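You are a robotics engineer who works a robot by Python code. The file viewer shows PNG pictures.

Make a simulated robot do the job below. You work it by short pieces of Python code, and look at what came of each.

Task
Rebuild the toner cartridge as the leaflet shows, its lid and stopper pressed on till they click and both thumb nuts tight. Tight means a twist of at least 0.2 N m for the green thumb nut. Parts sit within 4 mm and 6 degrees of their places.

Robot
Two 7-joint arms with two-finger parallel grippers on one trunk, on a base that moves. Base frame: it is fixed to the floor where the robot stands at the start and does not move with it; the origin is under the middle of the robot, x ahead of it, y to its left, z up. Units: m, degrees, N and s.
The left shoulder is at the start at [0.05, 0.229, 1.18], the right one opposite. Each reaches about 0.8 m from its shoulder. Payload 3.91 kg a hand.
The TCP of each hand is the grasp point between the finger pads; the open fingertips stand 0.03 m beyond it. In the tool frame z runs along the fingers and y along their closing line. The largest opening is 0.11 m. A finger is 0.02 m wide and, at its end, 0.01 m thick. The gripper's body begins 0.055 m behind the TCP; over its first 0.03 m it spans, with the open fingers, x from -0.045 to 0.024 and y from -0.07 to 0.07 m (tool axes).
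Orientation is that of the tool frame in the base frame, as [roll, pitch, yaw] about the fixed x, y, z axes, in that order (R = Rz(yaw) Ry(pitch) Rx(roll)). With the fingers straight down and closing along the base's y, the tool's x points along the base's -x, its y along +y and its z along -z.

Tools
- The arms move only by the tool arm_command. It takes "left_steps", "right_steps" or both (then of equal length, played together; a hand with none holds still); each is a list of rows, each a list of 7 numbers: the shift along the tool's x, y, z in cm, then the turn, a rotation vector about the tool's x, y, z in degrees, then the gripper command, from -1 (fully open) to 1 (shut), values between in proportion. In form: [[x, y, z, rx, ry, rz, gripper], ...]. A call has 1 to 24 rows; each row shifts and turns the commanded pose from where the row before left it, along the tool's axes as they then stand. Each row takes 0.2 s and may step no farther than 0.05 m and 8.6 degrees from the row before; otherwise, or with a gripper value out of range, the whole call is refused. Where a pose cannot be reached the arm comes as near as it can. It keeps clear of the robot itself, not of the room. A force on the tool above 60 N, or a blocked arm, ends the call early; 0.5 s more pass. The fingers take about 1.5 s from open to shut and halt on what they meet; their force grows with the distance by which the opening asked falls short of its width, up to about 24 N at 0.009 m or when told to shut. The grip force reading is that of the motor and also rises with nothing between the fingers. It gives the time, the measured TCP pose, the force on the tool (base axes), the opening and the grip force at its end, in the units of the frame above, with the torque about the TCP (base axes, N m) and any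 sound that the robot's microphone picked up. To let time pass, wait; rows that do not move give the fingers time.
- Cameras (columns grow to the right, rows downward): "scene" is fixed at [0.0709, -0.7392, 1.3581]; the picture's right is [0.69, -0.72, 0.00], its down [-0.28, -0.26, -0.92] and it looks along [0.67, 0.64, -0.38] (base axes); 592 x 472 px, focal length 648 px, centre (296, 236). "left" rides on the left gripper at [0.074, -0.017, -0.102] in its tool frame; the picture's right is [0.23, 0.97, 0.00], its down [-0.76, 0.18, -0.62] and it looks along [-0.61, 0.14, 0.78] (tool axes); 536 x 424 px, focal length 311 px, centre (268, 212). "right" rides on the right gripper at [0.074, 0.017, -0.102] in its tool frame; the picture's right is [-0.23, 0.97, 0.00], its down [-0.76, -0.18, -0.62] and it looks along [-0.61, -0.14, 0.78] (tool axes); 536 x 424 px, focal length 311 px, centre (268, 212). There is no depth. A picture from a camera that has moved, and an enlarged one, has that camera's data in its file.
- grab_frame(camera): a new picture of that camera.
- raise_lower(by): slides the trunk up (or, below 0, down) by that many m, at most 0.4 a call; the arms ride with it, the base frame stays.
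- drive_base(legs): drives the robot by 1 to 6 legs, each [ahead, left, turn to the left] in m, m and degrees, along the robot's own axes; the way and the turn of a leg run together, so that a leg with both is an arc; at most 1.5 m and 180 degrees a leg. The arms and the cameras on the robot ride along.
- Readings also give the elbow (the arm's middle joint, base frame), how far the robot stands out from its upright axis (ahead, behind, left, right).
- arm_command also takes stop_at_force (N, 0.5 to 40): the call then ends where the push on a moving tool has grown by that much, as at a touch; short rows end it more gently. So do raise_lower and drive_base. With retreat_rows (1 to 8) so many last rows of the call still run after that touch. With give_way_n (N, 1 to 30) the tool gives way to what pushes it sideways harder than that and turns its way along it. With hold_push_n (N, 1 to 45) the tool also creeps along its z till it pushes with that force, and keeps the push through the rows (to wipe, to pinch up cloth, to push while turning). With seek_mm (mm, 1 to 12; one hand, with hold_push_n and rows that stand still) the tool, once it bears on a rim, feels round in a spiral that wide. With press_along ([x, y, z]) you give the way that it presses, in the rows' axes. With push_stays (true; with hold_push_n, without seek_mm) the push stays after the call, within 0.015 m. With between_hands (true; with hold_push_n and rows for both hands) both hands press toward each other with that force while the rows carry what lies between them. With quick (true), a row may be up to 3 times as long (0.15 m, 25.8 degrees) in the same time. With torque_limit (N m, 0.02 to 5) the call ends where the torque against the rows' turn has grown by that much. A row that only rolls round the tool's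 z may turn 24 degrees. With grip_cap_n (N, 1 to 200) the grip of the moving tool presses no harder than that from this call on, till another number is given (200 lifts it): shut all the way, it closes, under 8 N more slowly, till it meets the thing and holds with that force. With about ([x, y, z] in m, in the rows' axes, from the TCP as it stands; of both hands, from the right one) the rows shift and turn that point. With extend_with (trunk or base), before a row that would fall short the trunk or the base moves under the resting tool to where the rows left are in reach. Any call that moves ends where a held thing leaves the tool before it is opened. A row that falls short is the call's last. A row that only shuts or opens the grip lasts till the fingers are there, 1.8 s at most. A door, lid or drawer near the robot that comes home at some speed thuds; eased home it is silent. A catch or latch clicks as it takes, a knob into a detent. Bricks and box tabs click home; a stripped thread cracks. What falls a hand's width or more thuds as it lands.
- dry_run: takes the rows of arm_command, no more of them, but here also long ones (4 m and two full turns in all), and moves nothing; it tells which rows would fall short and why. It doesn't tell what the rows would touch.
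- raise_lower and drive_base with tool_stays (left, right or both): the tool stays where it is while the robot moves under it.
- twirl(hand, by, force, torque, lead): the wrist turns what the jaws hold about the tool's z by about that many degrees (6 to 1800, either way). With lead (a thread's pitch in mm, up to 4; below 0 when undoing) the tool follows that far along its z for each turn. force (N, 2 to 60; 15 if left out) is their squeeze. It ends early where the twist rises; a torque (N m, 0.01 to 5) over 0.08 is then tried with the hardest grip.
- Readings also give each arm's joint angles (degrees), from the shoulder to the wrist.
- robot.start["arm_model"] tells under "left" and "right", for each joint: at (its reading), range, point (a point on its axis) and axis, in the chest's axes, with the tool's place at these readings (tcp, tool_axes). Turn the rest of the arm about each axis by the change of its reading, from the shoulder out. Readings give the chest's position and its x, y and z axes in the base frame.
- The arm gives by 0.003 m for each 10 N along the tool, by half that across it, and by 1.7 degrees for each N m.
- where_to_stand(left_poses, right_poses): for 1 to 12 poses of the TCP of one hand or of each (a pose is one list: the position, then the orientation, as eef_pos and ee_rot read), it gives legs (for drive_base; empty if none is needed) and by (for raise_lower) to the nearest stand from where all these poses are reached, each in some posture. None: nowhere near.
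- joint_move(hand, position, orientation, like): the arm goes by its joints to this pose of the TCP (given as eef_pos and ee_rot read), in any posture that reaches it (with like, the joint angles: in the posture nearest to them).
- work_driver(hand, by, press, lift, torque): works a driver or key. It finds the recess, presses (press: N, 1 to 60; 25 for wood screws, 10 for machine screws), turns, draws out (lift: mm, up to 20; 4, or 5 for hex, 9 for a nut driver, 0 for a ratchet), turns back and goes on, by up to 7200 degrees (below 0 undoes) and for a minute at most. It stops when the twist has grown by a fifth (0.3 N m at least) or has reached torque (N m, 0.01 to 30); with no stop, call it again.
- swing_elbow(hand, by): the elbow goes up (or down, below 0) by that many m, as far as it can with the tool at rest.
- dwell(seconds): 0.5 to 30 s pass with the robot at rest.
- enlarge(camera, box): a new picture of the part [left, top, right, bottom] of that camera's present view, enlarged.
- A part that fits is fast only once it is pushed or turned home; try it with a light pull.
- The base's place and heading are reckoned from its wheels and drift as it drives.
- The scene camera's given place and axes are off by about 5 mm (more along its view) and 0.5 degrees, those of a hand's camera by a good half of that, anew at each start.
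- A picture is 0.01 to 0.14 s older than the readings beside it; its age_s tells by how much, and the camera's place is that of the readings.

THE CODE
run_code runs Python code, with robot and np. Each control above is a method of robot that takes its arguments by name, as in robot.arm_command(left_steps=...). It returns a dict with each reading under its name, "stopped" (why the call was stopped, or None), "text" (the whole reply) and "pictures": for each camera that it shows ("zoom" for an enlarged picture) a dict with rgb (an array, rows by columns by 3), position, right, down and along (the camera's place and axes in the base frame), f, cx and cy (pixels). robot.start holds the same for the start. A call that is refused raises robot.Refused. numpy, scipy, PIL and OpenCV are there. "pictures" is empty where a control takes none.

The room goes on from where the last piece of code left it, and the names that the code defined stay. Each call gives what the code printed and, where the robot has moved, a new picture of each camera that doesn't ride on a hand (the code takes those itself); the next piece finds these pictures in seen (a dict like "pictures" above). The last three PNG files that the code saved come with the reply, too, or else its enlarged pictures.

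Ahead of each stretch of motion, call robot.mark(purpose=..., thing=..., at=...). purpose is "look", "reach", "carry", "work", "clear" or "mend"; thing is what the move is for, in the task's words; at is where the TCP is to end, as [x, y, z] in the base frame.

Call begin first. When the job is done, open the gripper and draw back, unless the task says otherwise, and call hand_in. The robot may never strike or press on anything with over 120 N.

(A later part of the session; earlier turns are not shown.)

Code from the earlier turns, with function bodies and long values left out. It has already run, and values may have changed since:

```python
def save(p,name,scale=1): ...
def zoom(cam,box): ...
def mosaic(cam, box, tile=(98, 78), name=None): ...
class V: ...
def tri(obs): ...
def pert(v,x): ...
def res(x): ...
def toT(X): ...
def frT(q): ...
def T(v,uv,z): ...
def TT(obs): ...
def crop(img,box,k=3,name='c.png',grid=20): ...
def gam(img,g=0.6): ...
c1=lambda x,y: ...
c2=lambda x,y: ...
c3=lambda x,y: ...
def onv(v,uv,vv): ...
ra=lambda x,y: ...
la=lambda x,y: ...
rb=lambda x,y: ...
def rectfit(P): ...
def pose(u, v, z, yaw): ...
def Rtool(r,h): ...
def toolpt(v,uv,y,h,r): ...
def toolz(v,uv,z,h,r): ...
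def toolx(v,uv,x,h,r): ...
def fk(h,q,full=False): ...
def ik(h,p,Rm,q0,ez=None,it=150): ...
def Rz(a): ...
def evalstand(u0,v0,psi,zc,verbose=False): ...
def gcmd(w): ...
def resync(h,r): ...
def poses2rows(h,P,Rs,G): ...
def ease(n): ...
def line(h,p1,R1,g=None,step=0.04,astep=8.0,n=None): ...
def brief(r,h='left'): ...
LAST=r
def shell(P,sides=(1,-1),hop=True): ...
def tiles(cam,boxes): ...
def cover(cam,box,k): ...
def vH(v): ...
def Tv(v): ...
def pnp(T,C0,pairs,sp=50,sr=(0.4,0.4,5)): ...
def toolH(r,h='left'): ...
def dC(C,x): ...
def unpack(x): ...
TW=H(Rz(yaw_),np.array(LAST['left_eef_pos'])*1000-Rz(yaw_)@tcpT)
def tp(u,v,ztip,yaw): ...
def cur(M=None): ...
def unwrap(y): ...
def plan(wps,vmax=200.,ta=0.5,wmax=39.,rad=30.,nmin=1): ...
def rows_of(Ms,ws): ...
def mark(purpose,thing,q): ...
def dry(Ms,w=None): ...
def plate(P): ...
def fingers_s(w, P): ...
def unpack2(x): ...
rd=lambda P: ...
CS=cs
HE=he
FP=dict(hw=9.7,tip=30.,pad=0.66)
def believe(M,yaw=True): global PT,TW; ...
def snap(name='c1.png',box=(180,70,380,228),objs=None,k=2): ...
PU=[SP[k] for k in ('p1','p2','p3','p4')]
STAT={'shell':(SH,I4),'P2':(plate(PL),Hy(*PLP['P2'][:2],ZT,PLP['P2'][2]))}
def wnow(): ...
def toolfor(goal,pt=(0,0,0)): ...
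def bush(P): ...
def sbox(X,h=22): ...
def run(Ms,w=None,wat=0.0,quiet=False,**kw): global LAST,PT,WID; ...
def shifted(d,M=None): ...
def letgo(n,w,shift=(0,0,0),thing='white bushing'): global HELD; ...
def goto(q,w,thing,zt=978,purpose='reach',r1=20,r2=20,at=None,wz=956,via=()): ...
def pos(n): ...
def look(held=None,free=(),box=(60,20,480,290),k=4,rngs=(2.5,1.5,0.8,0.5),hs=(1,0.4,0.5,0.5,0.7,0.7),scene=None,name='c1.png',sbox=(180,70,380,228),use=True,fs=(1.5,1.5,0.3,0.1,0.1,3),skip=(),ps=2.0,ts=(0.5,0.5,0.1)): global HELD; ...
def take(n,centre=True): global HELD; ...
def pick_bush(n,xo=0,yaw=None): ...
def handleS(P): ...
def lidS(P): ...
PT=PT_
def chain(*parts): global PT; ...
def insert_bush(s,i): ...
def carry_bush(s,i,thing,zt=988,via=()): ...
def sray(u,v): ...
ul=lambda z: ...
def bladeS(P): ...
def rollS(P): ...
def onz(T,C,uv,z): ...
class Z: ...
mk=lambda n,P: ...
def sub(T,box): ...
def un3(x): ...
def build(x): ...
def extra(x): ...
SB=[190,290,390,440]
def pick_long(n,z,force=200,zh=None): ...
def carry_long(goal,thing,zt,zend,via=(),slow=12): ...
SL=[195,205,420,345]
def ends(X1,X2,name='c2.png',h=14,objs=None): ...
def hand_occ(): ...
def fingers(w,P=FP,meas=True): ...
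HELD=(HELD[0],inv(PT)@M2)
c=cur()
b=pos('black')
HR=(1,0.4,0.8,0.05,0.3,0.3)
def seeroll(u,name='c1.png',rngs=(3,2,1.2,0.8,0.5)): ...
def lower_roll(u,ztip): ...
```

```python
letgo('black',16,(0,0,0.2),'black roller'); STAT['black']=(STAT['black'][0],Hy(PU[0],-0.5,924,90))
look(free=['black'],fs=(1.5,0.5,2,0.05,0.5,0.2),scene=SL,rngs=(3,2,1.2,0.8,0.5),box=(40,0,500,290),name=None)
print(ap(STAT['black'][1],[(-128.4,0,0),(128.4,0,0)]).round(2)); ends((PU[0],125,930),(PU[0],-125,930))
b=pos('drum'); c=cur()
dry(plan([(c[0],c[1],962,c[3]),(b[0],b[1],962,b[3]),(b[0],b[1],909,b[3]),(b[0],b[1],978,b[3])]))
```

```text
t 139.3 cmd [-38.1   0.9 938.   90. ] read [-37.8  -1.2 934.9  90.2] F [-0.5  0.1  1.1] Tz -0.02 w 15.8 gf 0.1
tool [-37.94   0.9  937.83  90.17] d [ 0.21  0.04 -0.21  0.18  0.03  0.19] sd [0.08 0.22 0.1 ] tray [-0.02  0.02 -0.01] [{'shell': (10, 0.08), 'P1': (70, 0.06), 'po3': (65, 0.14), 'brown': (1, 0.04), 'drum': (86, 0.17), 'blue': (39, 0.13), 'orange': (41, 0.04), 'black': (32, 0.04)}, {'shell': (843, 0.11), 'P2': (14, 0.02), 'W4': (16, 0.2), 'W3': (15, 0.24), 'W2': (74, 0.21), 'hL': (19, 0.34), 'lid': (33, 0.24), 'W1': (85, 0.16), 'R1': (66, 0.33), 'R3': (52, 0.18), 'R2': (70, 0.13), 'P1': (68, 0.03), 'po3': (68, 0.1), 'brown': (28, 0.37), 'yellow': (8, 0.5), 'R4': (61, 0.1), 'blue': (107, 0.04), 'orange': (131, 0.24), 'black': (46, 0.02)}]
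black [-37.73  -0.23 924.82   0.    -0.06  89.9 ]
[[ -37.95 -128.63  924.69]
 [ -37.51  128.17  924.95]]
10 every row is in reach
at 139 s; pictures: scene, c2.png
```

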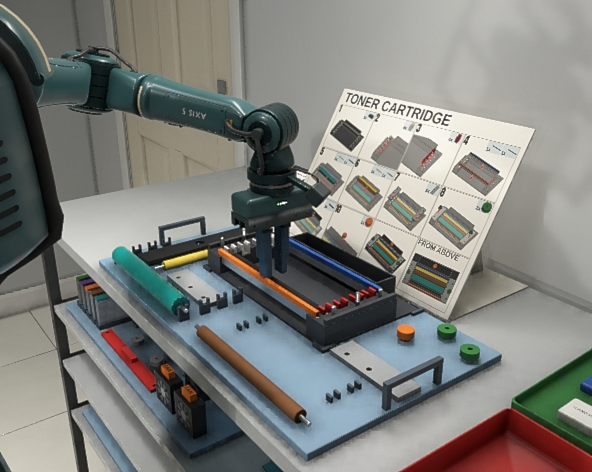

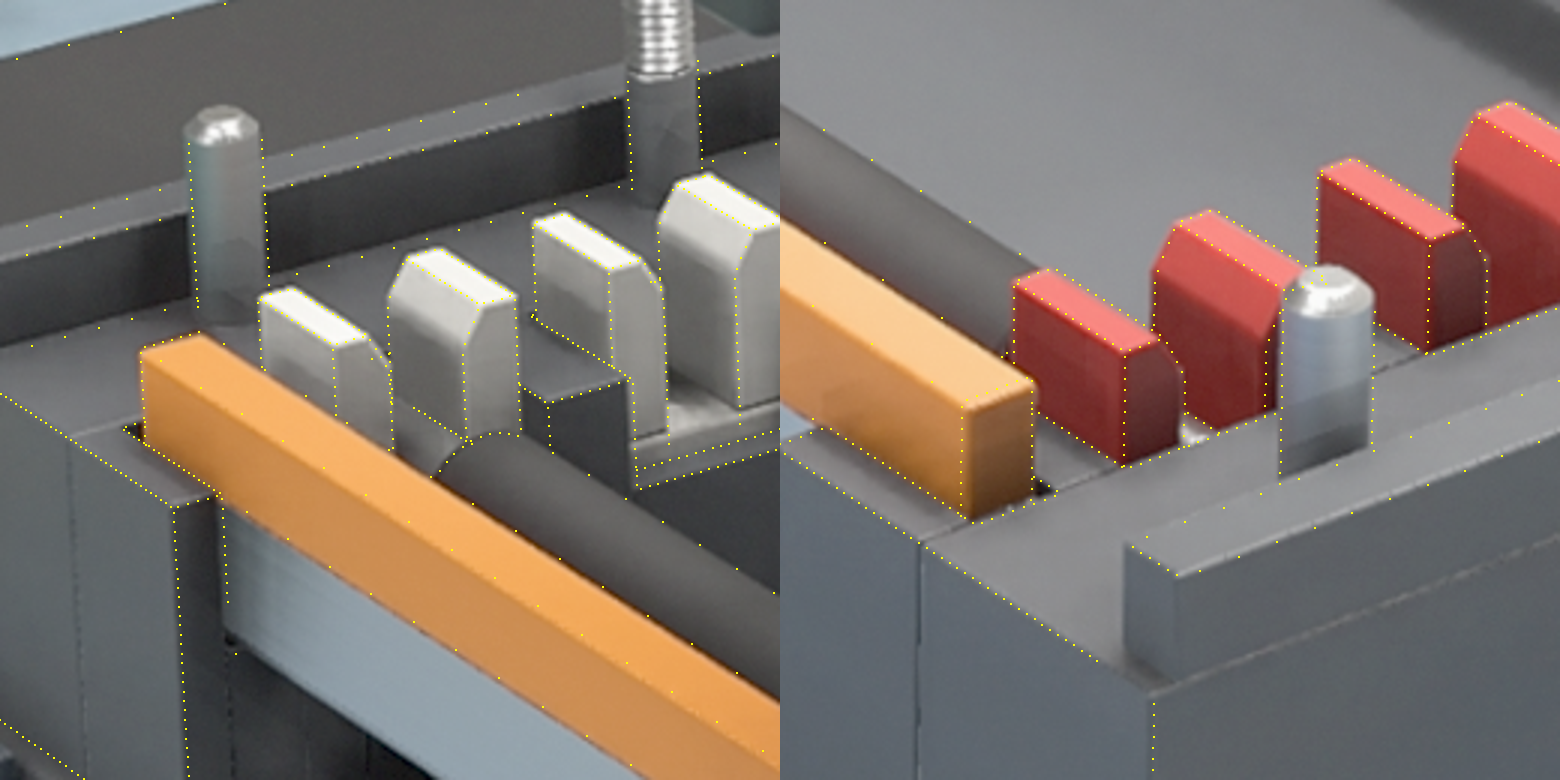

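```python
b=pos('drum'); goto((b[0],b[1],936,b[3]),42,'green drum',at=(b[0],b[1],909),zt=958,wz=941,r1=12,r2=14)
look(free=['drum'],rngs=(3,2,1.2,0.8,0.5),scene=[100,215,250,330],box=(20,0,500,290),sbox=(60,0,490,340),fs=(1,1,0.5,0.05,0.1,0.3)); print(LAST['left_joint angles'])
```

```text
t 141.5 cmd [-175.8  143.9  936.    90.1] read [-176.8  142.5  934.6   90.4] F [0.1 1.  0.4] Tz 0.0 w 42.0 gf 0.1
tool [-174.14  143.31  937.87   90.17] d [ 1.67 -0.61  1.87  0.16  0.02  0.08] sd [0.15 0.18 0.3 ] tray [0.17 0.   0.02] [{'shell': (58, 0.06), 'lid': (3, 0.13), 'P1': (94, 0.06), 'drum': (53, 0.05), 'yellow': (28, 0.05)}, {'shell': (267, 0.08), 'W2': (74, 0.22), 'hL': (67, 0.05), 'po1': (12, 0.06), 'po2': (35, 0.24), 'lid': (106, 0.17), 'W1': (73, 0.15), 'P1': (178, 0.04), 'po3': (62, 0.08), 'brown': (16, 0.37), 'drum': (155, 0.06), 'yellow': (72, 0.45), 'orange': (49, 0.3), 'black': (14, 0.11)}]
drum [-175.37  142.73  913.67    0.     -0.05   90.09]
[52.4, 112.5, -85.4, 134.4, -102.6, 59.0, -39.1]
at 142 s; pictures: scene, c1.png
```

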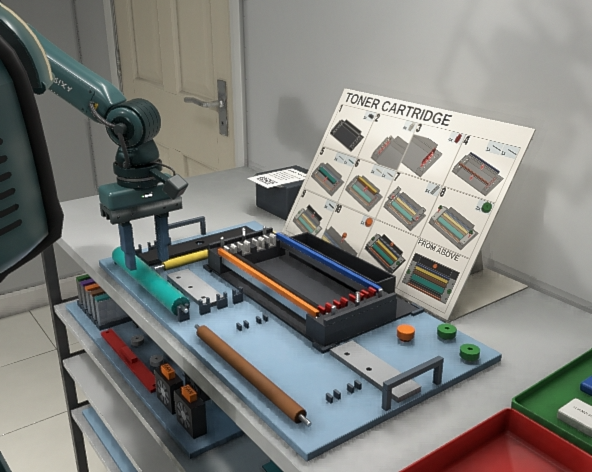

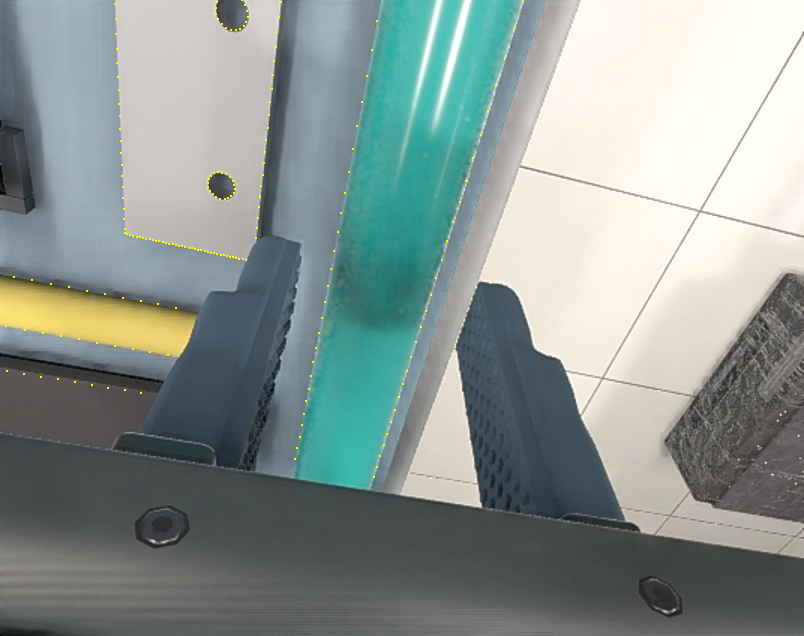

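```python
STAT['drum']=(STAT['drum'][0],Hy(-175.4,143.2,913.5,90.07))
if pick_long('drum',909.2,zh=930):
    carry_long((PU[1],0,948,90),'green drum',978,931.5,slow=12)
    seeroll(PU[1])
```

```text
t 143.3 cmd [-175.4  143.2  909.2   90.1] read [-176.8  140.7  908.2   90.5] F [-0.6 -0.4  0. ] Tz 0.02 w 42.0 gf 0.1
t 143.8 cmd [-175.4  143.2  909.2   90.1] read [-177.   140.7  908.2   90.6] F [-0.2  0.2  0.3] Tz 0.0 w 28.8 gf 23.9
t 147.2 cmd [-12.7   0.  943.7  90. ] read [-11.8  -1.7 939.6  90.6] F [ 0.2  0.3 -0.4] Tz -0.01 w 28.6 gf 23.9
tool [-12.97   0.32 944.31  90.19] d [-0.23  0.32  0.61 -0.07 -0.36  0.19] sd [0.14 0.28 0.16] tray [-0.1  -0.02 -0.03] [{'shell': (3, 0.56), 'P1': (87, 0.13), 'po3': (61, 0.33), 'blue': (19, 0.19), 'orange': (38, 0.09), 'black': (5, 0.45), 'held': (43, 0.15)}, {'shell': (775, 0.12), 'P2': (14, 0.02), 'W4': (9, 0.11), 'W3': (10, 0.21), 'W2': (74, 0.34), 'hL': (19, 0.31), 'lid': (63, 0.1), 'W1': (24, 0.3), 'R1': (66, 0.32), 'R3': (52, 0.16), 'R2': (69, 0.14), 'P1': (68, 0.05), 'po3': (68, 0.07), 'brown': (28, 0.39), 'yellow': (18, 0.27), 'R4': (61, 0.09), 'blue': (100, 0.04), 'orange': (133, 0.18), 'black': (53, 0.03), 'held': (114, 0.23)}]
held [-13.07   0.21 948.39  -0.36   0.35  90.62] d [-0.07  0.26 -0.22 -0.    0.27  0.44] sd [0.36 0.08 0.21 0.05 0.11 0.08]
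[[ -11.67 -128.18  949.16]
 [ -14.47  128.6   947.61]] [   0.1     0.1    25.92   -0.69 -179.65   -0.56]
at 147 s; pictures: scene, c1.png, c2.png
```

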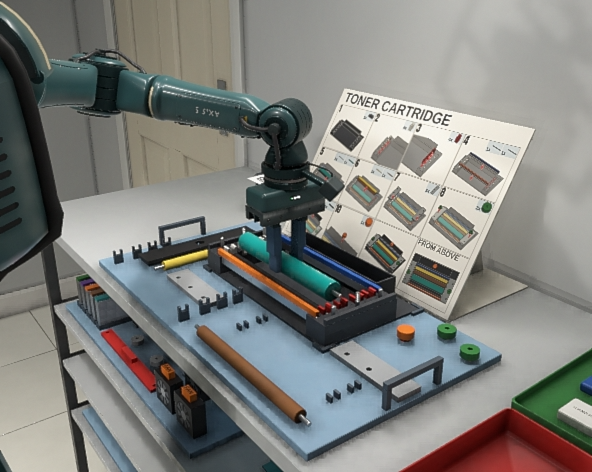

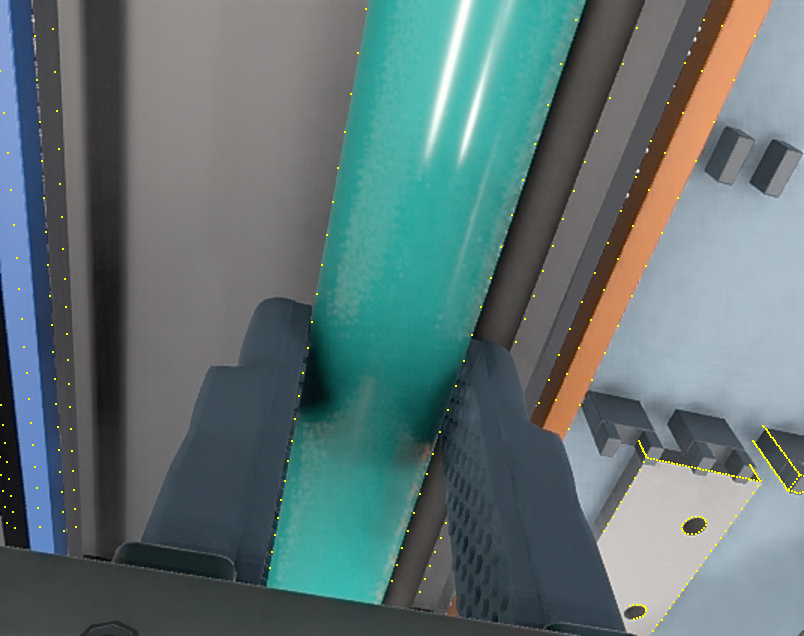

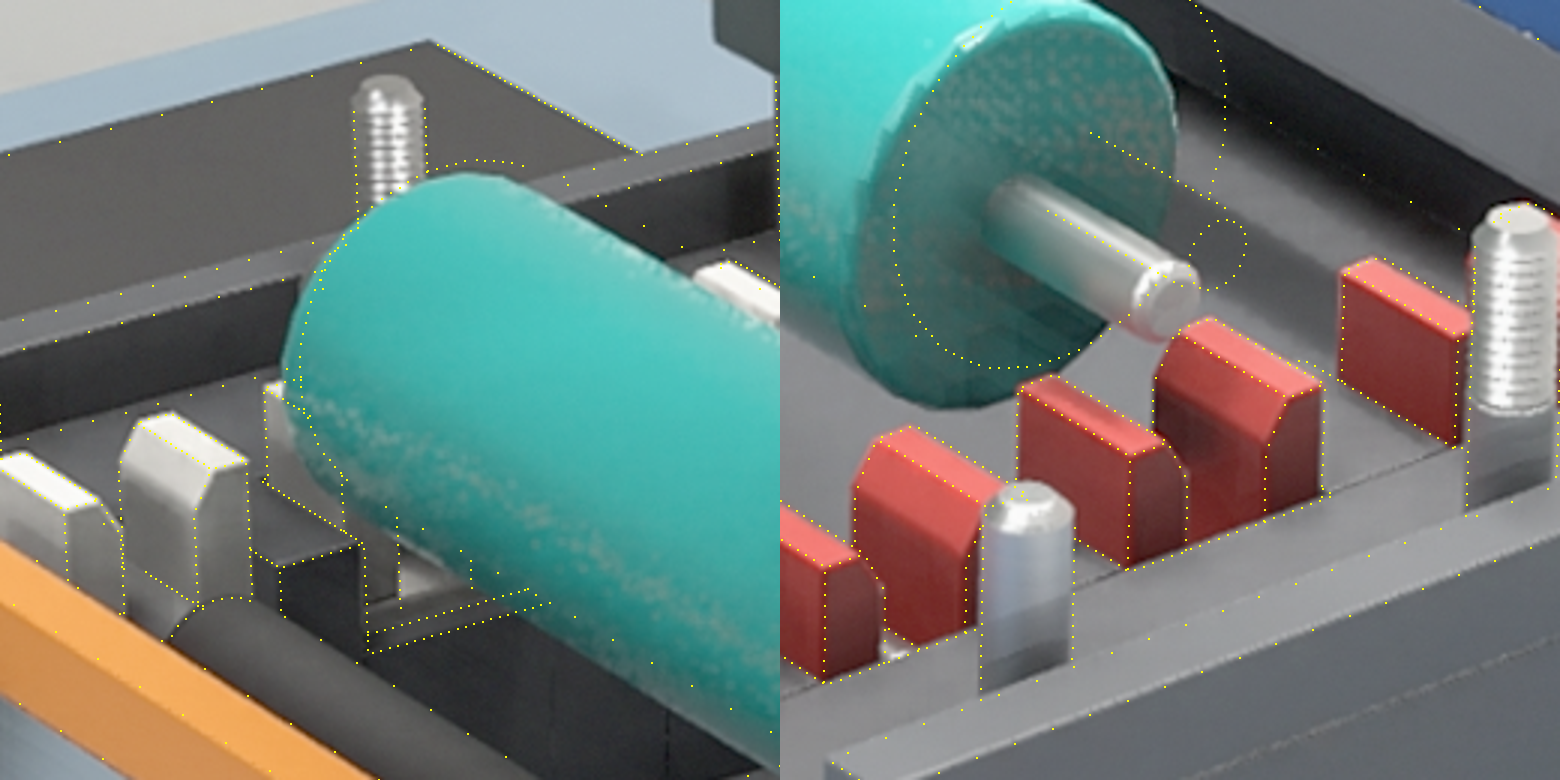

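```python
from scipy.ndimage import gaussian_filter, map_coordinates
def gradimg(T,sg):
    if getattr(T,'_sg',None)!=sg:
        a=np.sqrt(T.img.astype(np.float32)+8)*16
        T._gx=gaussian_filter(a,(sg,sg,0),order=(0,1,0)); T._gy=gaussian_filter(a,(sg,sg,0),order=(1,0,0)); T._sg=sg
    return T._gx,T._gy
def gscore(Ts,C,X,Dv,shifts,sg):
    n0=nrm(C,X); tg=nrm(C,X+Dv*0.1)-n0; tg/=np.linalg.norm(tg,axis=1)[:,None]+1e-12; nn=np.stack([-tg[:,1],tg[:,0]],1)
    tot=np.zeros(len(shifts)); todo=np.ones(len(X),bool)
    for T in Ts:
        p=T.px(n0); hh,ww=T.img.shape[:2]; m=todo&(p[:,0]>8)&(p[:,0]<ww-8)&(p[:,1]>8)&(p[:,1]<hh-8)
        if not m.any(): continue
        todo&=~m; gx,gy=gradimg(T,sg); q=T.px(nrm(C,X[m][None]+shifts[:,None])); i=np.clip(q[...,1].astype(int),0,hh-1); j=np.clip(q[...,0].astype(int),0,ww-1)
        g=np.linalg.norm(gx[i,j]*nn[m][None,:,0:1]+gy[i,j]*nn[m][None,:,1:2],axis=-1)*sg; tot+=np.sqrt(g).sum(1)
    return tot
def coarse(held,scene,box=(40,0,500,290),R=4.0,st=0.67):
    global PT,TW
    Ts=cover('left',box,4); St=cover('scene',scene,6) if scene and held else None; fg=fingers(wnow()-0.6,FP,False)
    g=np.arange(-R,R+0.01,st); sh_=np.stack(np.meshgrid(g,g,g),-1).reshape(-1,3)
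    ob=list(STAT.values()); occ=ob+[(fg,PT)]+([(held[0],PT@held[1])] if held else []); C=PT@HE
    S=[samples(a,M,C,occ,2.5) for a,M in ob]; X=np.concatenate([s[2] for s in S]); Dv=np.concatenate([s[3] for s in S])
    sc=gscore(Ts,C,X,Dv,-sh_,2.5)
    if St: _,_,X,Dv=samples(held[0],PT@held[1],CS,occ,1.5); sc=sc+gscore(St,CS,X,Dv,sh_,2.0)
    d=sh_[sc.argmax()]; print('coarse',d.round(1),round(sc.max()/np.median(sc),2))
    N=shifted(d); TW=TW@PT@inv(N); PT=N
HELD=(HELD[0],H(np.diag([-1.,1,-1]),(0,0,25.8)))
coarse(HELD,SL); seeroll(PU[1],rngs=(2,1.2,0.8,0.5))
```

```text
coarse [-1.3  1.4 -3.3] 2.33
tool [-14.32   1.54 940.88  90.25] d [-0.03 -0.13 -0.1   0.27 -0.01  0.06] sd [0.1  0.21 0.08] tray [0.02 0.05 0.02] [{'shell': (41, 0.13), 'P1': (86, 0.06), 'po3': (65, 0.13), 'blue': (55, 0.12), 'orange': (38, 0.05), 'black': (18, 0.01), 'held': (31, 0.02)}, {'shell': (785, 0.12), 'P2': (14, 0.02), 'W4': (5, 0.12), 'W3': (23, 0.23), 'W2': (74, 0.34), 'hL': (19, 0.3), 'lid': (43, 0.26), 'W1': (19, 0.29), 'R1': (66, 0.32), 'R3': (55, 0.17), 'R2': (69, 0.15), 'P1': (68, 0.04), 'po3': (67, 0.08), 'brown': (28, 0.36), 'yellow': (19, 0.28), 'R4': (61, 0.09), 'blue': (101, 0.04), 'orange': (133, 0.17), 'black': (53, 0.03), 'held': (159, 0.11)}]
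held [-14.18   2.03 945.63  -0.01  -0.14  90.16] d [ 0.36 -0.14  0.55  0.    0.13 -0.08] sd [0.25 0.06 0.11 0.05 0.1  0.06]
[[ -13.81 -126.37  945.31]
 [ -14.55  130.43  945.95]] [ -0.48  -0.14  25.25  -0.13 179.86   0.01]
at 147 s; pictures: c1.png, c2.png
```

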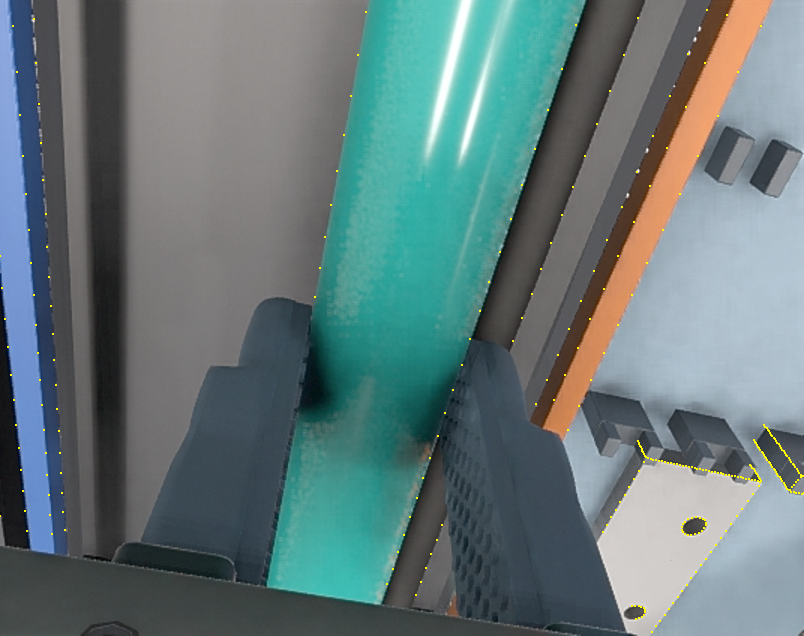

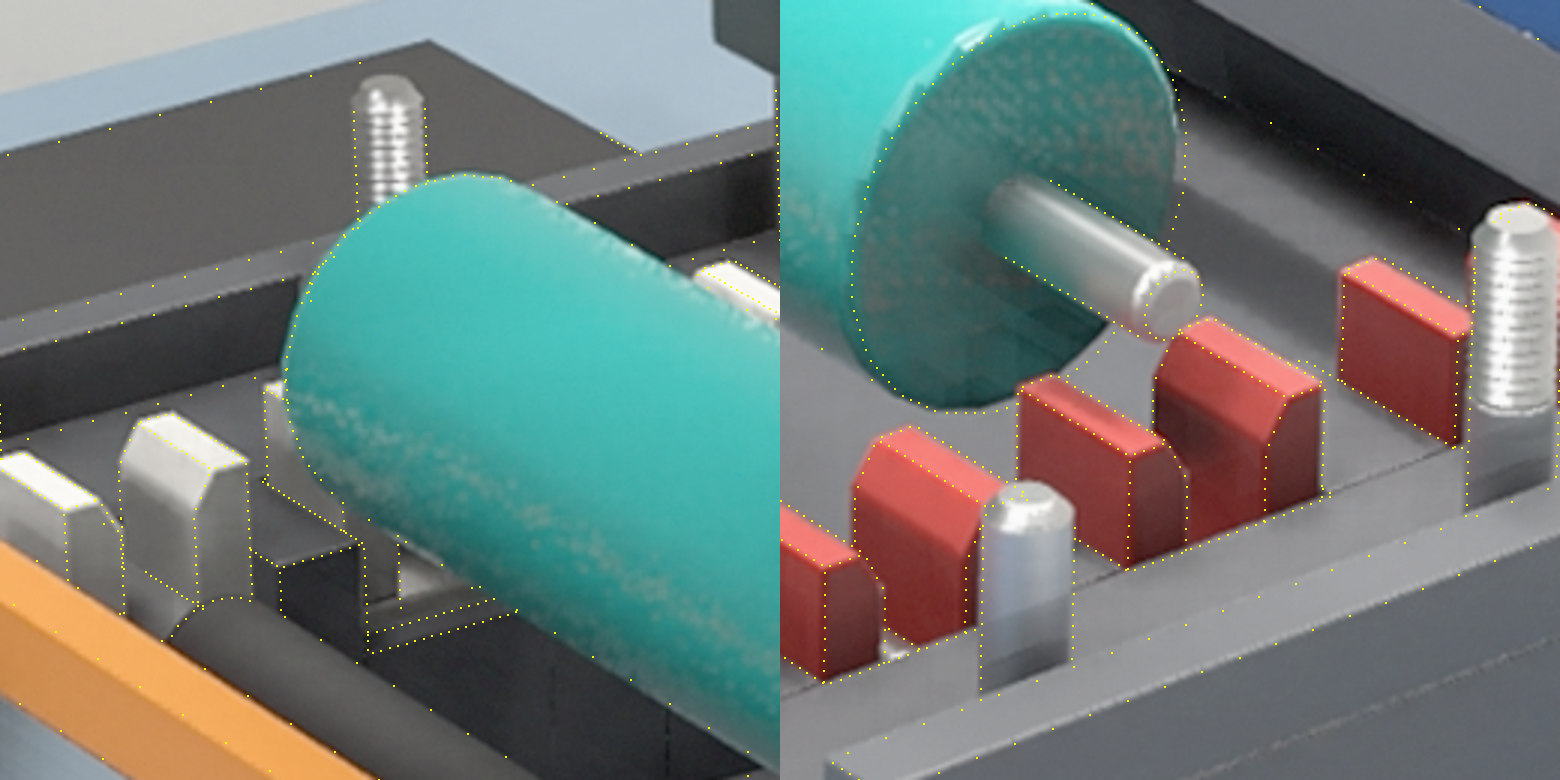

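```python
def seeroll(u,name='c1.png',rngs=(2,1.2,0.8,0.5),R=4.0):
    coarse(HELD,SL,R=R)
    look(HELD,scene=SL,hs=HR,rngs=rngs,box=(40,0,500,290),sbox=(100,0,450,277),name=name)
    print(ap(PT@HELD[1],[(-128.4,0,0),(128.4,0,0)]).round(2),xH(HELD[1]).round(2)); ends((u,125,938),(u,-125,938))
r=lower_roll(PU[1],931.6)
```

```text
t 148.7 cmd [-12.9  -0.5 931.6  90.1] read [-12.4  -2.  929.7  90.4] F [ 0.2  0.3 -0.2] Tz 0.0 w 28.6 gf 23.9
coarse [ 0.  -0.7  0.7] 2.07
tool [-13.01  -1.93 932.25  89.69] d [-0.16 -0.8  -0.04  0.2   0.04 -0.4 ] sd [0.09 0.21 0.08] tray [0.03 0.03 0.04] [{'shell': (38, 0.12), 'P1': (74, 0.07), 'po3': (65, 0.12), 'blue': (52, 0.12), 'orange': (36, 0.05), 'black': (35, 0.09), 'held': (31, 0.03)}, {'shell': (789, 0.12), 'P2': (15, 0.06), 'W4': (13, 0.11), 'W3': (40, 0.19), 'W2': (73, 0.25), 'hL': (16, 0.28), 'lid': (36, 0.24), 'W1': (26, 0.11), 'R1': (66, 0.31), 'R3': (53, 0.15), 'R2': (66, 0.29), 'P1': (68, 0.04), 'po3': (67, 0.08), 'brown': (29, 0.31), 'yellow': (15, 0.37), 'R4': (61, 0.08), 'blue': (95, 0.05), 'orange': (130, 0.16), 'black': (49, 0.06), 'held': (136, 0.12)}]
held [-12.89  -1.51 937.     0.03  -0.11  89.62] d [-0.16 -0.01 -0.    0.    0.23  0.01] sd [0.26 0.06 0.11 0.05 0.1  0.06]
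[[ -13.75 -129.91  936.75]
 [ -12.02  126.88  937.26]] [ -0.41  -0.13  25.25  -0.12 179.89  -0.05]
at 149 s; pictures: scene, c2.png
```

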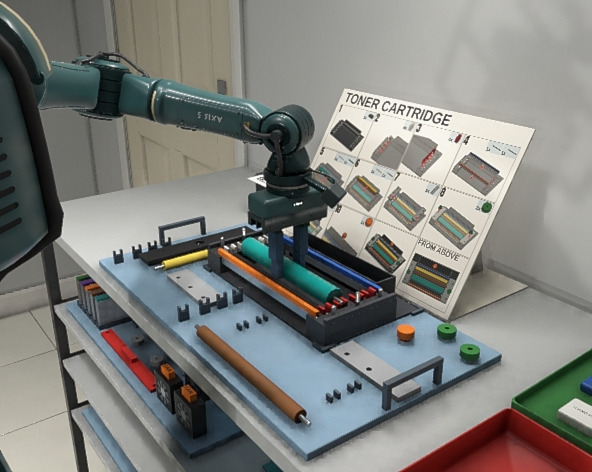

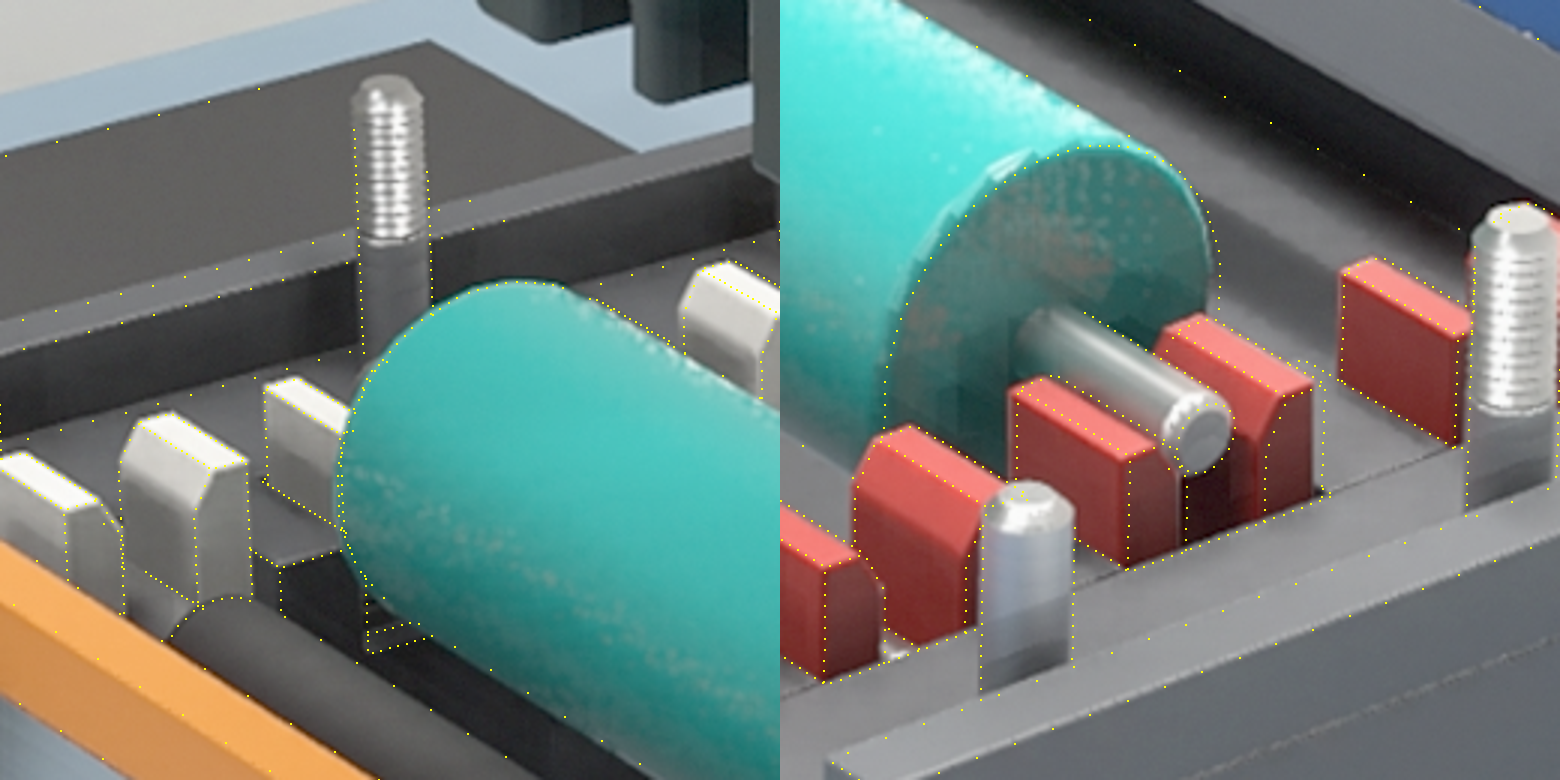

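```python
c=cur(); r=run(plan([c+np.array([0.1,1.2,-0.5,0.25])],vmax=8,ta=0.2,nmin=2))
letgo('drum',35,(0,0,0.3),'green drum'); STAT['drum']=(STAT['drum'][0],Hy(PU[1]+0.2,-0.3,924.8,90))
def checkroll(n,u):
    look(free=[n],fs=(1.5,0.5,2,0.05,0.5,0.2),scene=SL,rngs=(3,2,1.2,0.8,0.5),box=(40,0,500,290),name=None)
    e=ap(STAT[n][1],[(-128.4,0,0),(128.4,0,0)]); print(e.round(2)); ends((u,125,930),(u,-125,930)); return e
checkroll('drum',PU[1])
```

```text
t 149.4 cmd [-12.9  -0.7 931.8  89.9] read [-13.6  -2.7 928.3  90.4] F [-0.6 -0.7 -1.5] Tz 0.0 w 28.6 gf 24.5
t 150.1 cmd [-12.9  -0.7 932.1  89.9] read [-13.5  -2.6 928.3  90.4] F [ 0.7 -0.4  0. ] Tz 0.04 w 34.7 gf 0.0
tool [-13.44  -0.25 931.43  90.19] d [-0.52  0.48 -0.62  0.24  0.03  0.25] sd [0.08 0.22 0.08] tray [ 0.04 -0.01 -0.  ] [{'shell': (39, 0.12), 'P1': (67, 0.07), 'po3': (65, 0.13), 'blue': (49, 0.12), 'orange': (35, 0.07), 'black': (41, 0.05), 'drum': (47, 0.02)}, {'shell': (798, 0.13), 'P2': (14, 0.05), 'W4': (4, 0.07), 'W3': (71, 0.24), 'W2': (72, 0.25), 'hL': (19, 0.27), 'lid': (36, 0.23), 'W1': (58, 0.32), 'R1': (66, 0.31), 'R3': (53, 0.14), 'R2': (70, 0.29), 'P1': (68, 0.05), 'po3': (67, 0.08), 'brown': (29, 0.31), 'yellow': (20, 0.32), 'R4': (61, 0.05), 'blue': (101, 0.04), 'orange': (129, 0.15), 'black': (48, 0.09), 'drum': (58, 0.06)}]
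drum [-12.9    0.24 924.98  -0.    -0.14  90.23]
[[ -12.37 -128.16  924.67]
 [ -13.42  128.64  925.29]]
at 150 s; pictures: scene, c2.png
```

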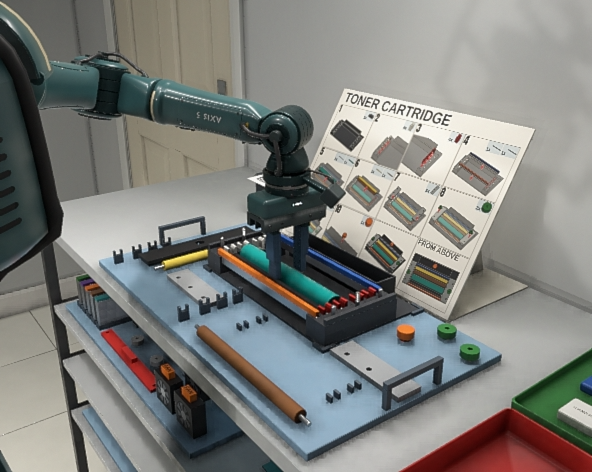

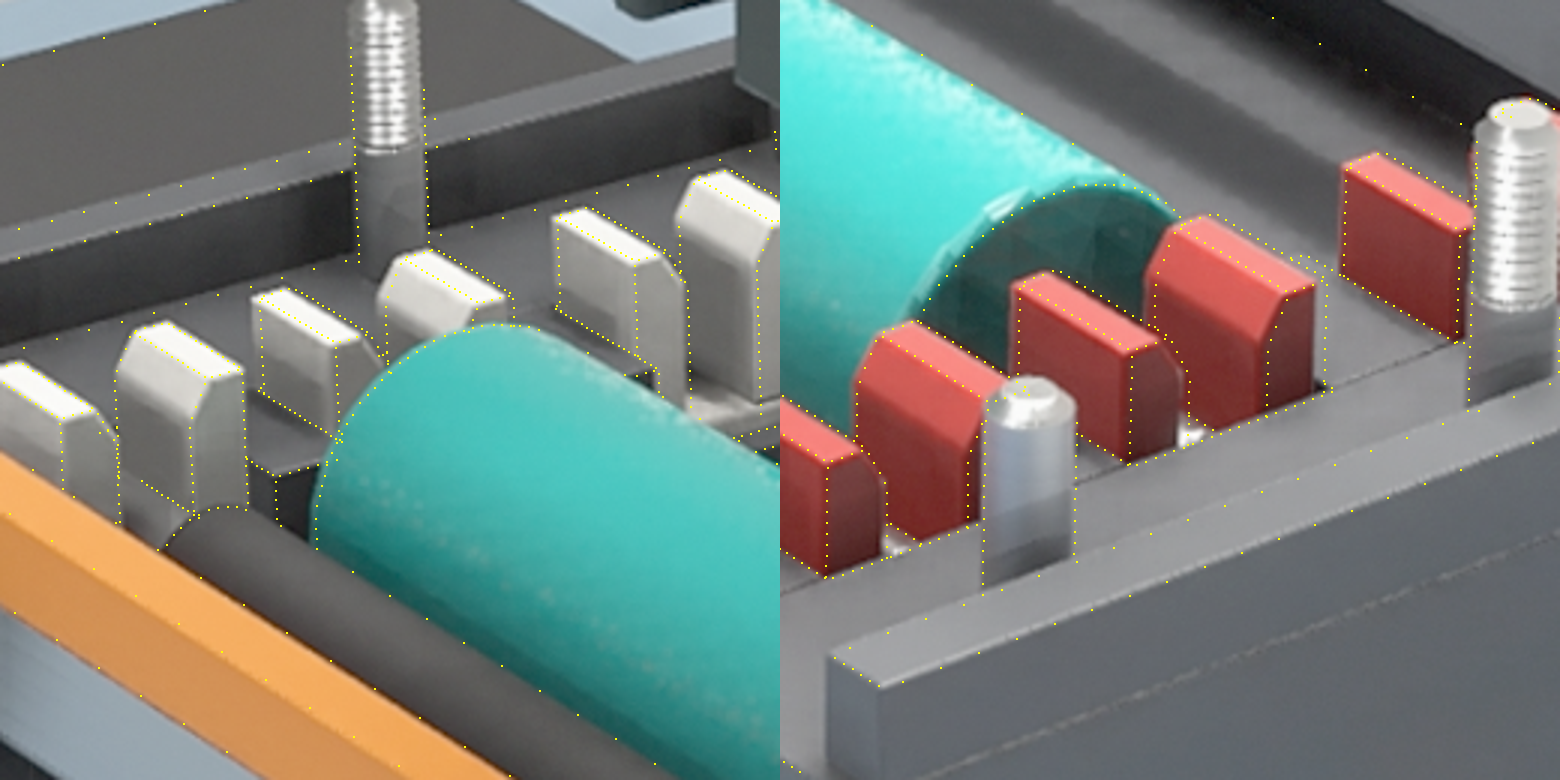

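```python
b=pos('brown'); goto((b[0],b[1],924,b[3]),29,'brown roller',at=(b[0],b[1],899),zt=962,wz=944,r1=14,r2=16)
coarse(None,None,R=3.4)
look(free=['brown'],rngs=(2,1.2,0.8,0.5),scene=SB,box=(20,0,500,290),sbox=(60,0,490,340),fs=(1,1,0.3,0.05,0.05,0.3),name='c3.png')
if pick_long('brown',899.0,zh=916):
    carry_long((PU[2],0,951,90),'brown roller',976,936.5,slow=8)
    seeroll(PU[2])
```

```text
t 152.5 cmd [-175.7 -143.1  924.    90.2] read [-176.  -145.7  921.6   90.6] F [-0.2  0.1 -0.2] Tz 0.01 w 28.7 gf 0.0
coarse [ 1.3 -1.4  3.3] 2.21
tool [-174.66 -144.42  926.24   90.22] d [-0.21  0.04 -1.06  0.04  0.08 -0.02] sd [0.28 0.39 0.44] tray [-0.39 -0.12 -0.08] [{'shell': (31, 0.07), 'P2': (3, 0.58), 'brown': (54, 0.1)}, {'shell': (296, 0.08), 'P2': (123, 0.02), 'R1': (37, 0.28), 'R3': (54, 0.14), 'R2': (70, 0.31), 'brown': (147, 0.08), 'R4': (60, 0.08), 'blue': (3, 0.08), 'orange': (44, 0.09), 'black': (13, 0.07), 'drum': (17, 0.1)}]
brown [-175.81 -143.07  902.96   -0.     -0.01   90.19]
t 154.3 cmd [-175.8 -143.1  899.    90.2] read [-175.1 -146.4  895.7   90.6] F [-0.1  0.2  0.3] Tz -0.02 w 28.7 gf 0.1
t 154.8 cmd [-175.8 -143.1  899.    90.2] read [-175.3 -146.4  895.6   90.6] F [ 0.5 -0.6  0. ] Tz 0.0 w 17.0 gf 23.5
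t 158.3 cmd [ 15.9   0.  947.   90. ] read [ 17.2  -0.5 945.3  90.6] F [ 0.4  0.8 -1. ] Tz -0.01 w 17.1 gf 23.9
coarse [0.  0.7 0.7] 1.87
tool [ 14.91   1.6  946.15  90.14] d [-1.    0.91 -1.58  0.41 -0.06  0.14] sd [0.07 0.21 0.07] tray [ 0.32 -0.04  0.01] [{'shell': (95, 0.18), 'P1': (114, 0.06), 'po3': (52, 0.16), 'blue': (61, 0.14), 'orange': (63, 0.06), 'black': (38, 0.03), 'drum': (15, 0.02), 'held': (31, 0.08)}, {'shell': (838, 0.13), 'P2': (14, 0.04), 'W4': (3, 0.14), 'W3': (63, 0.18), 'W2': (71, 0.28), 'hL': (19, 0.32), 'lid': (62, 0.09), 'W1': (59, 0.32), 'R1': (66, 0.32), 'R3': (53, 0.15), 'R2': (70, 0.31), 'P1': (68, 0.05), 'po3': (68, 0.07), 'yellow': (25, 0.35), 'R4': (62, 0.06), 'blue': (75, 0.04), 'orange': (130, 0.13), 'black': (49, 0.08), 'drum': (67, 0.06), 'held': (145, 0.05)}]
held [ 15.2   -0.9  951.82  -0.06  -0.15  90.23] d [-2.67 -0.25  1.72  0.    0.25  0.09] sd [0.26 0.08 0.1  0.05 0.09 0.06]
[[  15.72 -129.3   951.48]
 [  14.68  127.5   952.16]] [  2.5   -0.28  24.33   0.14 179.85   0.1 ]
at 158 s; pictures: scene, c3.png, c1.png, c2.png
```

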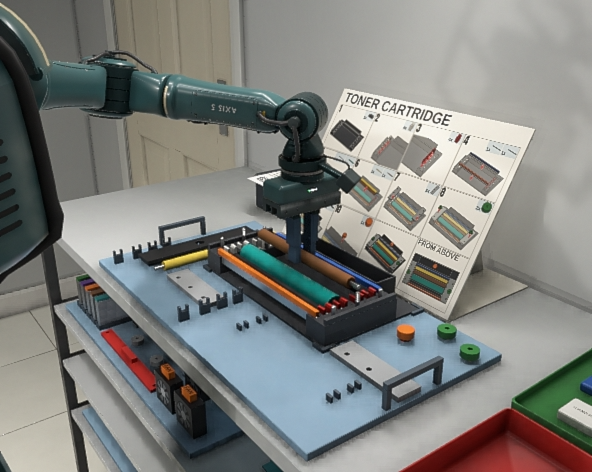

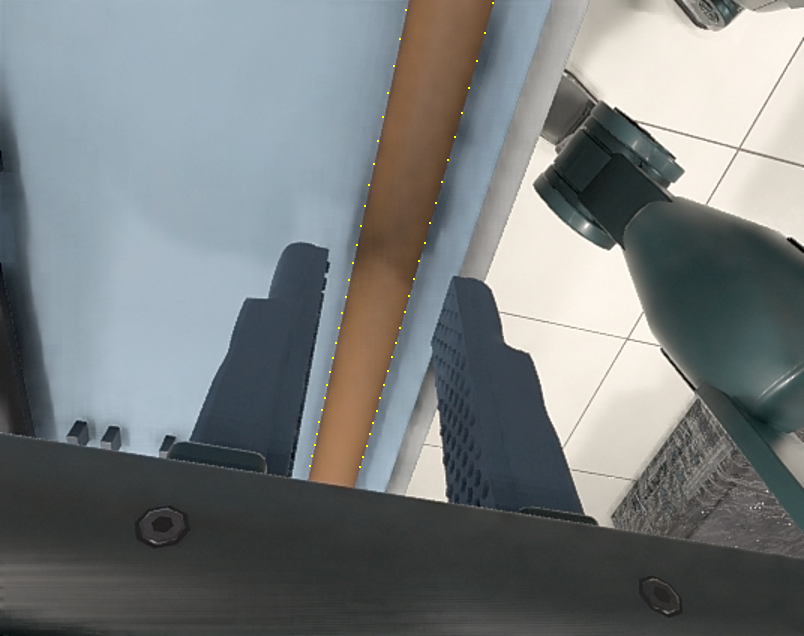

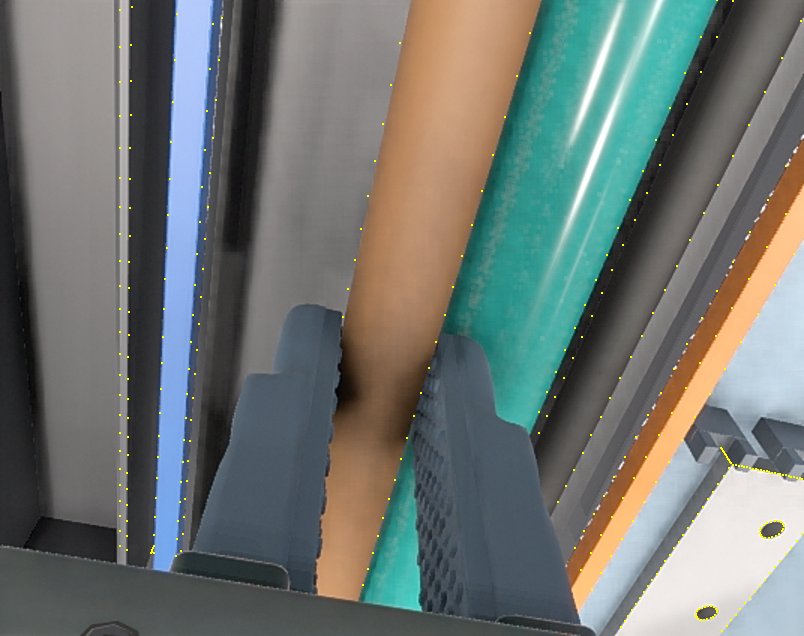

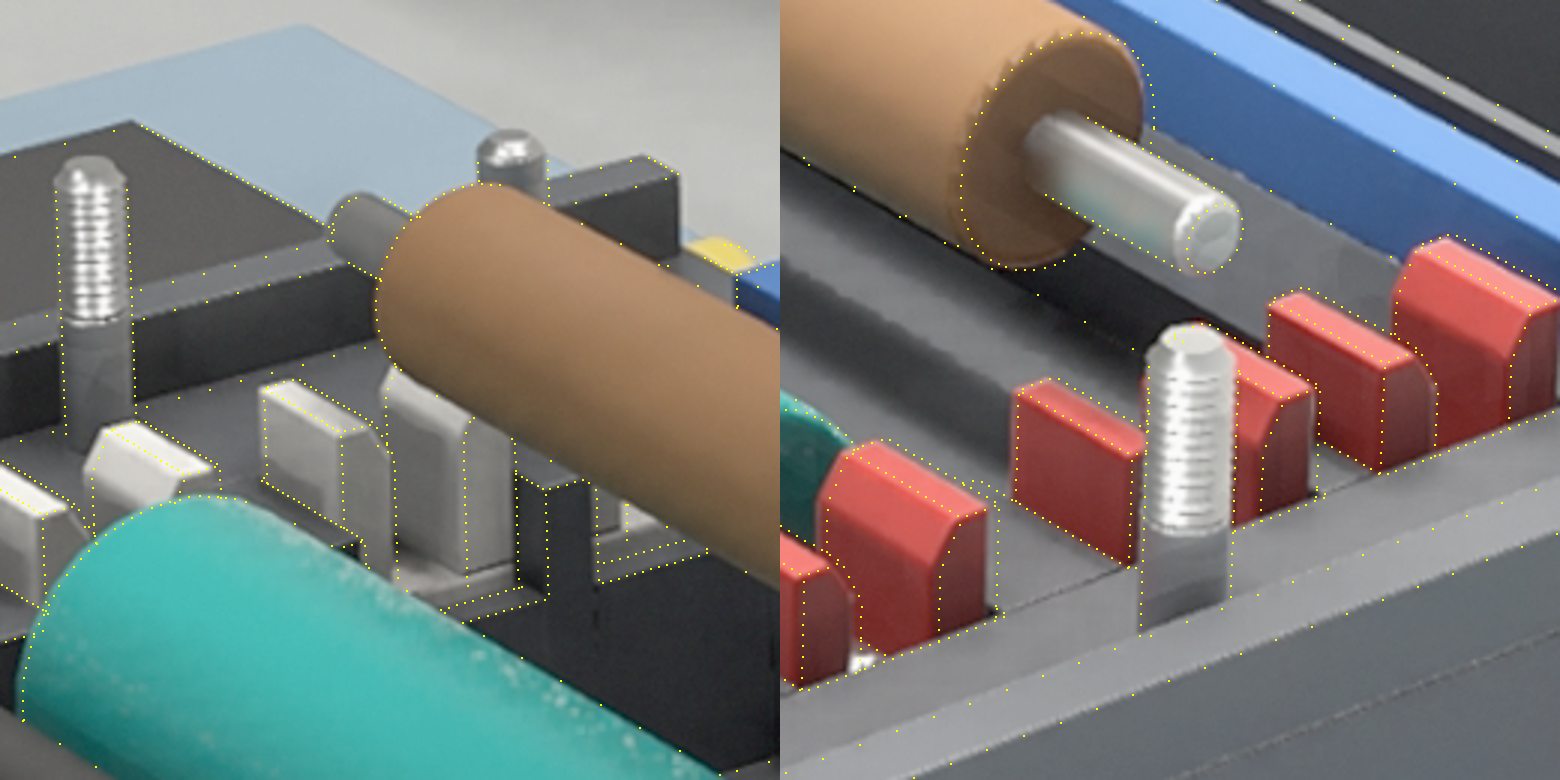

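```python
def aligned(u):
    e=ap(PT@HELD[1],[(-128.4,0,0),(128.4,0,0)]); return np.abs(e[:,0]-u).max()<1.6 and abs(e[:,1].mean())<1.5
r=lower_roll(PU[2],936.2)
if aligned(PU[2]):
    letgo('brown',22,(0,0,0.3),'brown roller'); STAT['brown']=(STAT['brown'][0],Hy(PU[2],0,924.8,90)); checkroll('brown',PU[2])
```

```text
t 159.7 cmd [ 15.6   2.5 936.2  89.9] read [ 15.6   0.9 933.   90.2] F [-0.4 -0.2 -0.8] Tz -0.01 w 17.1 gf 24.2
coarse [ 0.   1.4 -0.7] 2.18
tool [ 15.62   2.99 935.87  89.78] d [-0.01 -0.87  0.32  0.34 -0.04 -0.13] sd [0.06 0.23 0.08] tray [0.02 0.07 0.  ] [{'shell': (83, 0.21), 'P1': (104, 0.06), 'po3': (35, 0.17), 'blue': (55, 0.15), 'orange': (58, 0.07), 'black': (38, 0.02), 'drum': (37, 0.05), 'held': (31, 0.11)}, {'shell': (818, 0.13), 'P2': (14, 0.01), 'W4': (30, 0.06), 'W3': (51, 0.22), 'W2': (71, 0.33), 'hL': (19, 0.31), 'lid': (63, 0.08), 'W1': (58, 0.32), 'R1': (66, 0.3), 'R3': (53, 0.16), 'R2': (70, 0.32), 'P1': (68, 0.06), 'po3': (68, 0.06), 'yellow': (25, 0.34), 'R4': (62, 0.05), 'blue': (94, 0.05), 'orange': (131, 0.13), 'black': (49, 0.09), 'drum': (67, 0.07), 'held': (125, 0.07)}]
held [ 15.85   0.29 941.47  -0.1   -0.27  89.86] d [-0.35  0.06 -0.04  0.    0.23 -0.01] sd [0.29 0.08 0.11 0.05 0.1  0.07]
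[[  15.52 -128.11  940.87]
 [  16.17  128.69  942.07]] [  2.7   -0.24  24.39   0.11 179.73   0.16]
t 160.6 cmd [ 15.6   3.  936.2  89.8] read [ 16.1   0.2 934.6  90.2] F [0.1 0.  0.6] Tz 0.02 w 21.7 gf 0.1
tool [ 16.05   2.45 936.54  89.68] d [ 0.43 -0.55  0.37  0.36 -0.07 -0.1 ] sd [0.07 0.24 0.08] tray [ 0.01 -0.02 -0.01] [{'shell': (64, 0.16), 'P1': (104, 0.07), 'po3': (36, 0.18), 'blue': (48, 0.15), 'orange': (56, 0.08), 'black': (36, 0.05), 'drum': (21, 0.35), 'brown': (42, 0.08)}, {'shell': (881, 0.13), 'P2': (14, 0.02), 'W4': (79, 0.08), 'W3': (72, 0.27), 'W2': (71, 0.33), 'hL': (19, 0.33), 'lid': (63, 0.08), 'W1': (59, 0.37), 'R1': (66, 0.31), 'R3': (55, 0.12), 'R2': (70, 0.37), 'P1': (69, 0.06), 'po3': (68, 0.06), 'yellow': (17, 0.4), 'R4': (61, 0.05), 'blue': (93, 0.05), 'orange': (131, 0.14), 'black': (48, 0.09), 'drum': (62, 0.3), 'brown': (50, 0.03)}]
brown [ 16.24   0.25 924.82   0.     0.04  90.26]
[[  16.83 -128.15  924.92]
 [  15.64  128.65  924.72]]
at 161 s; pictures: scene, c2.png
```

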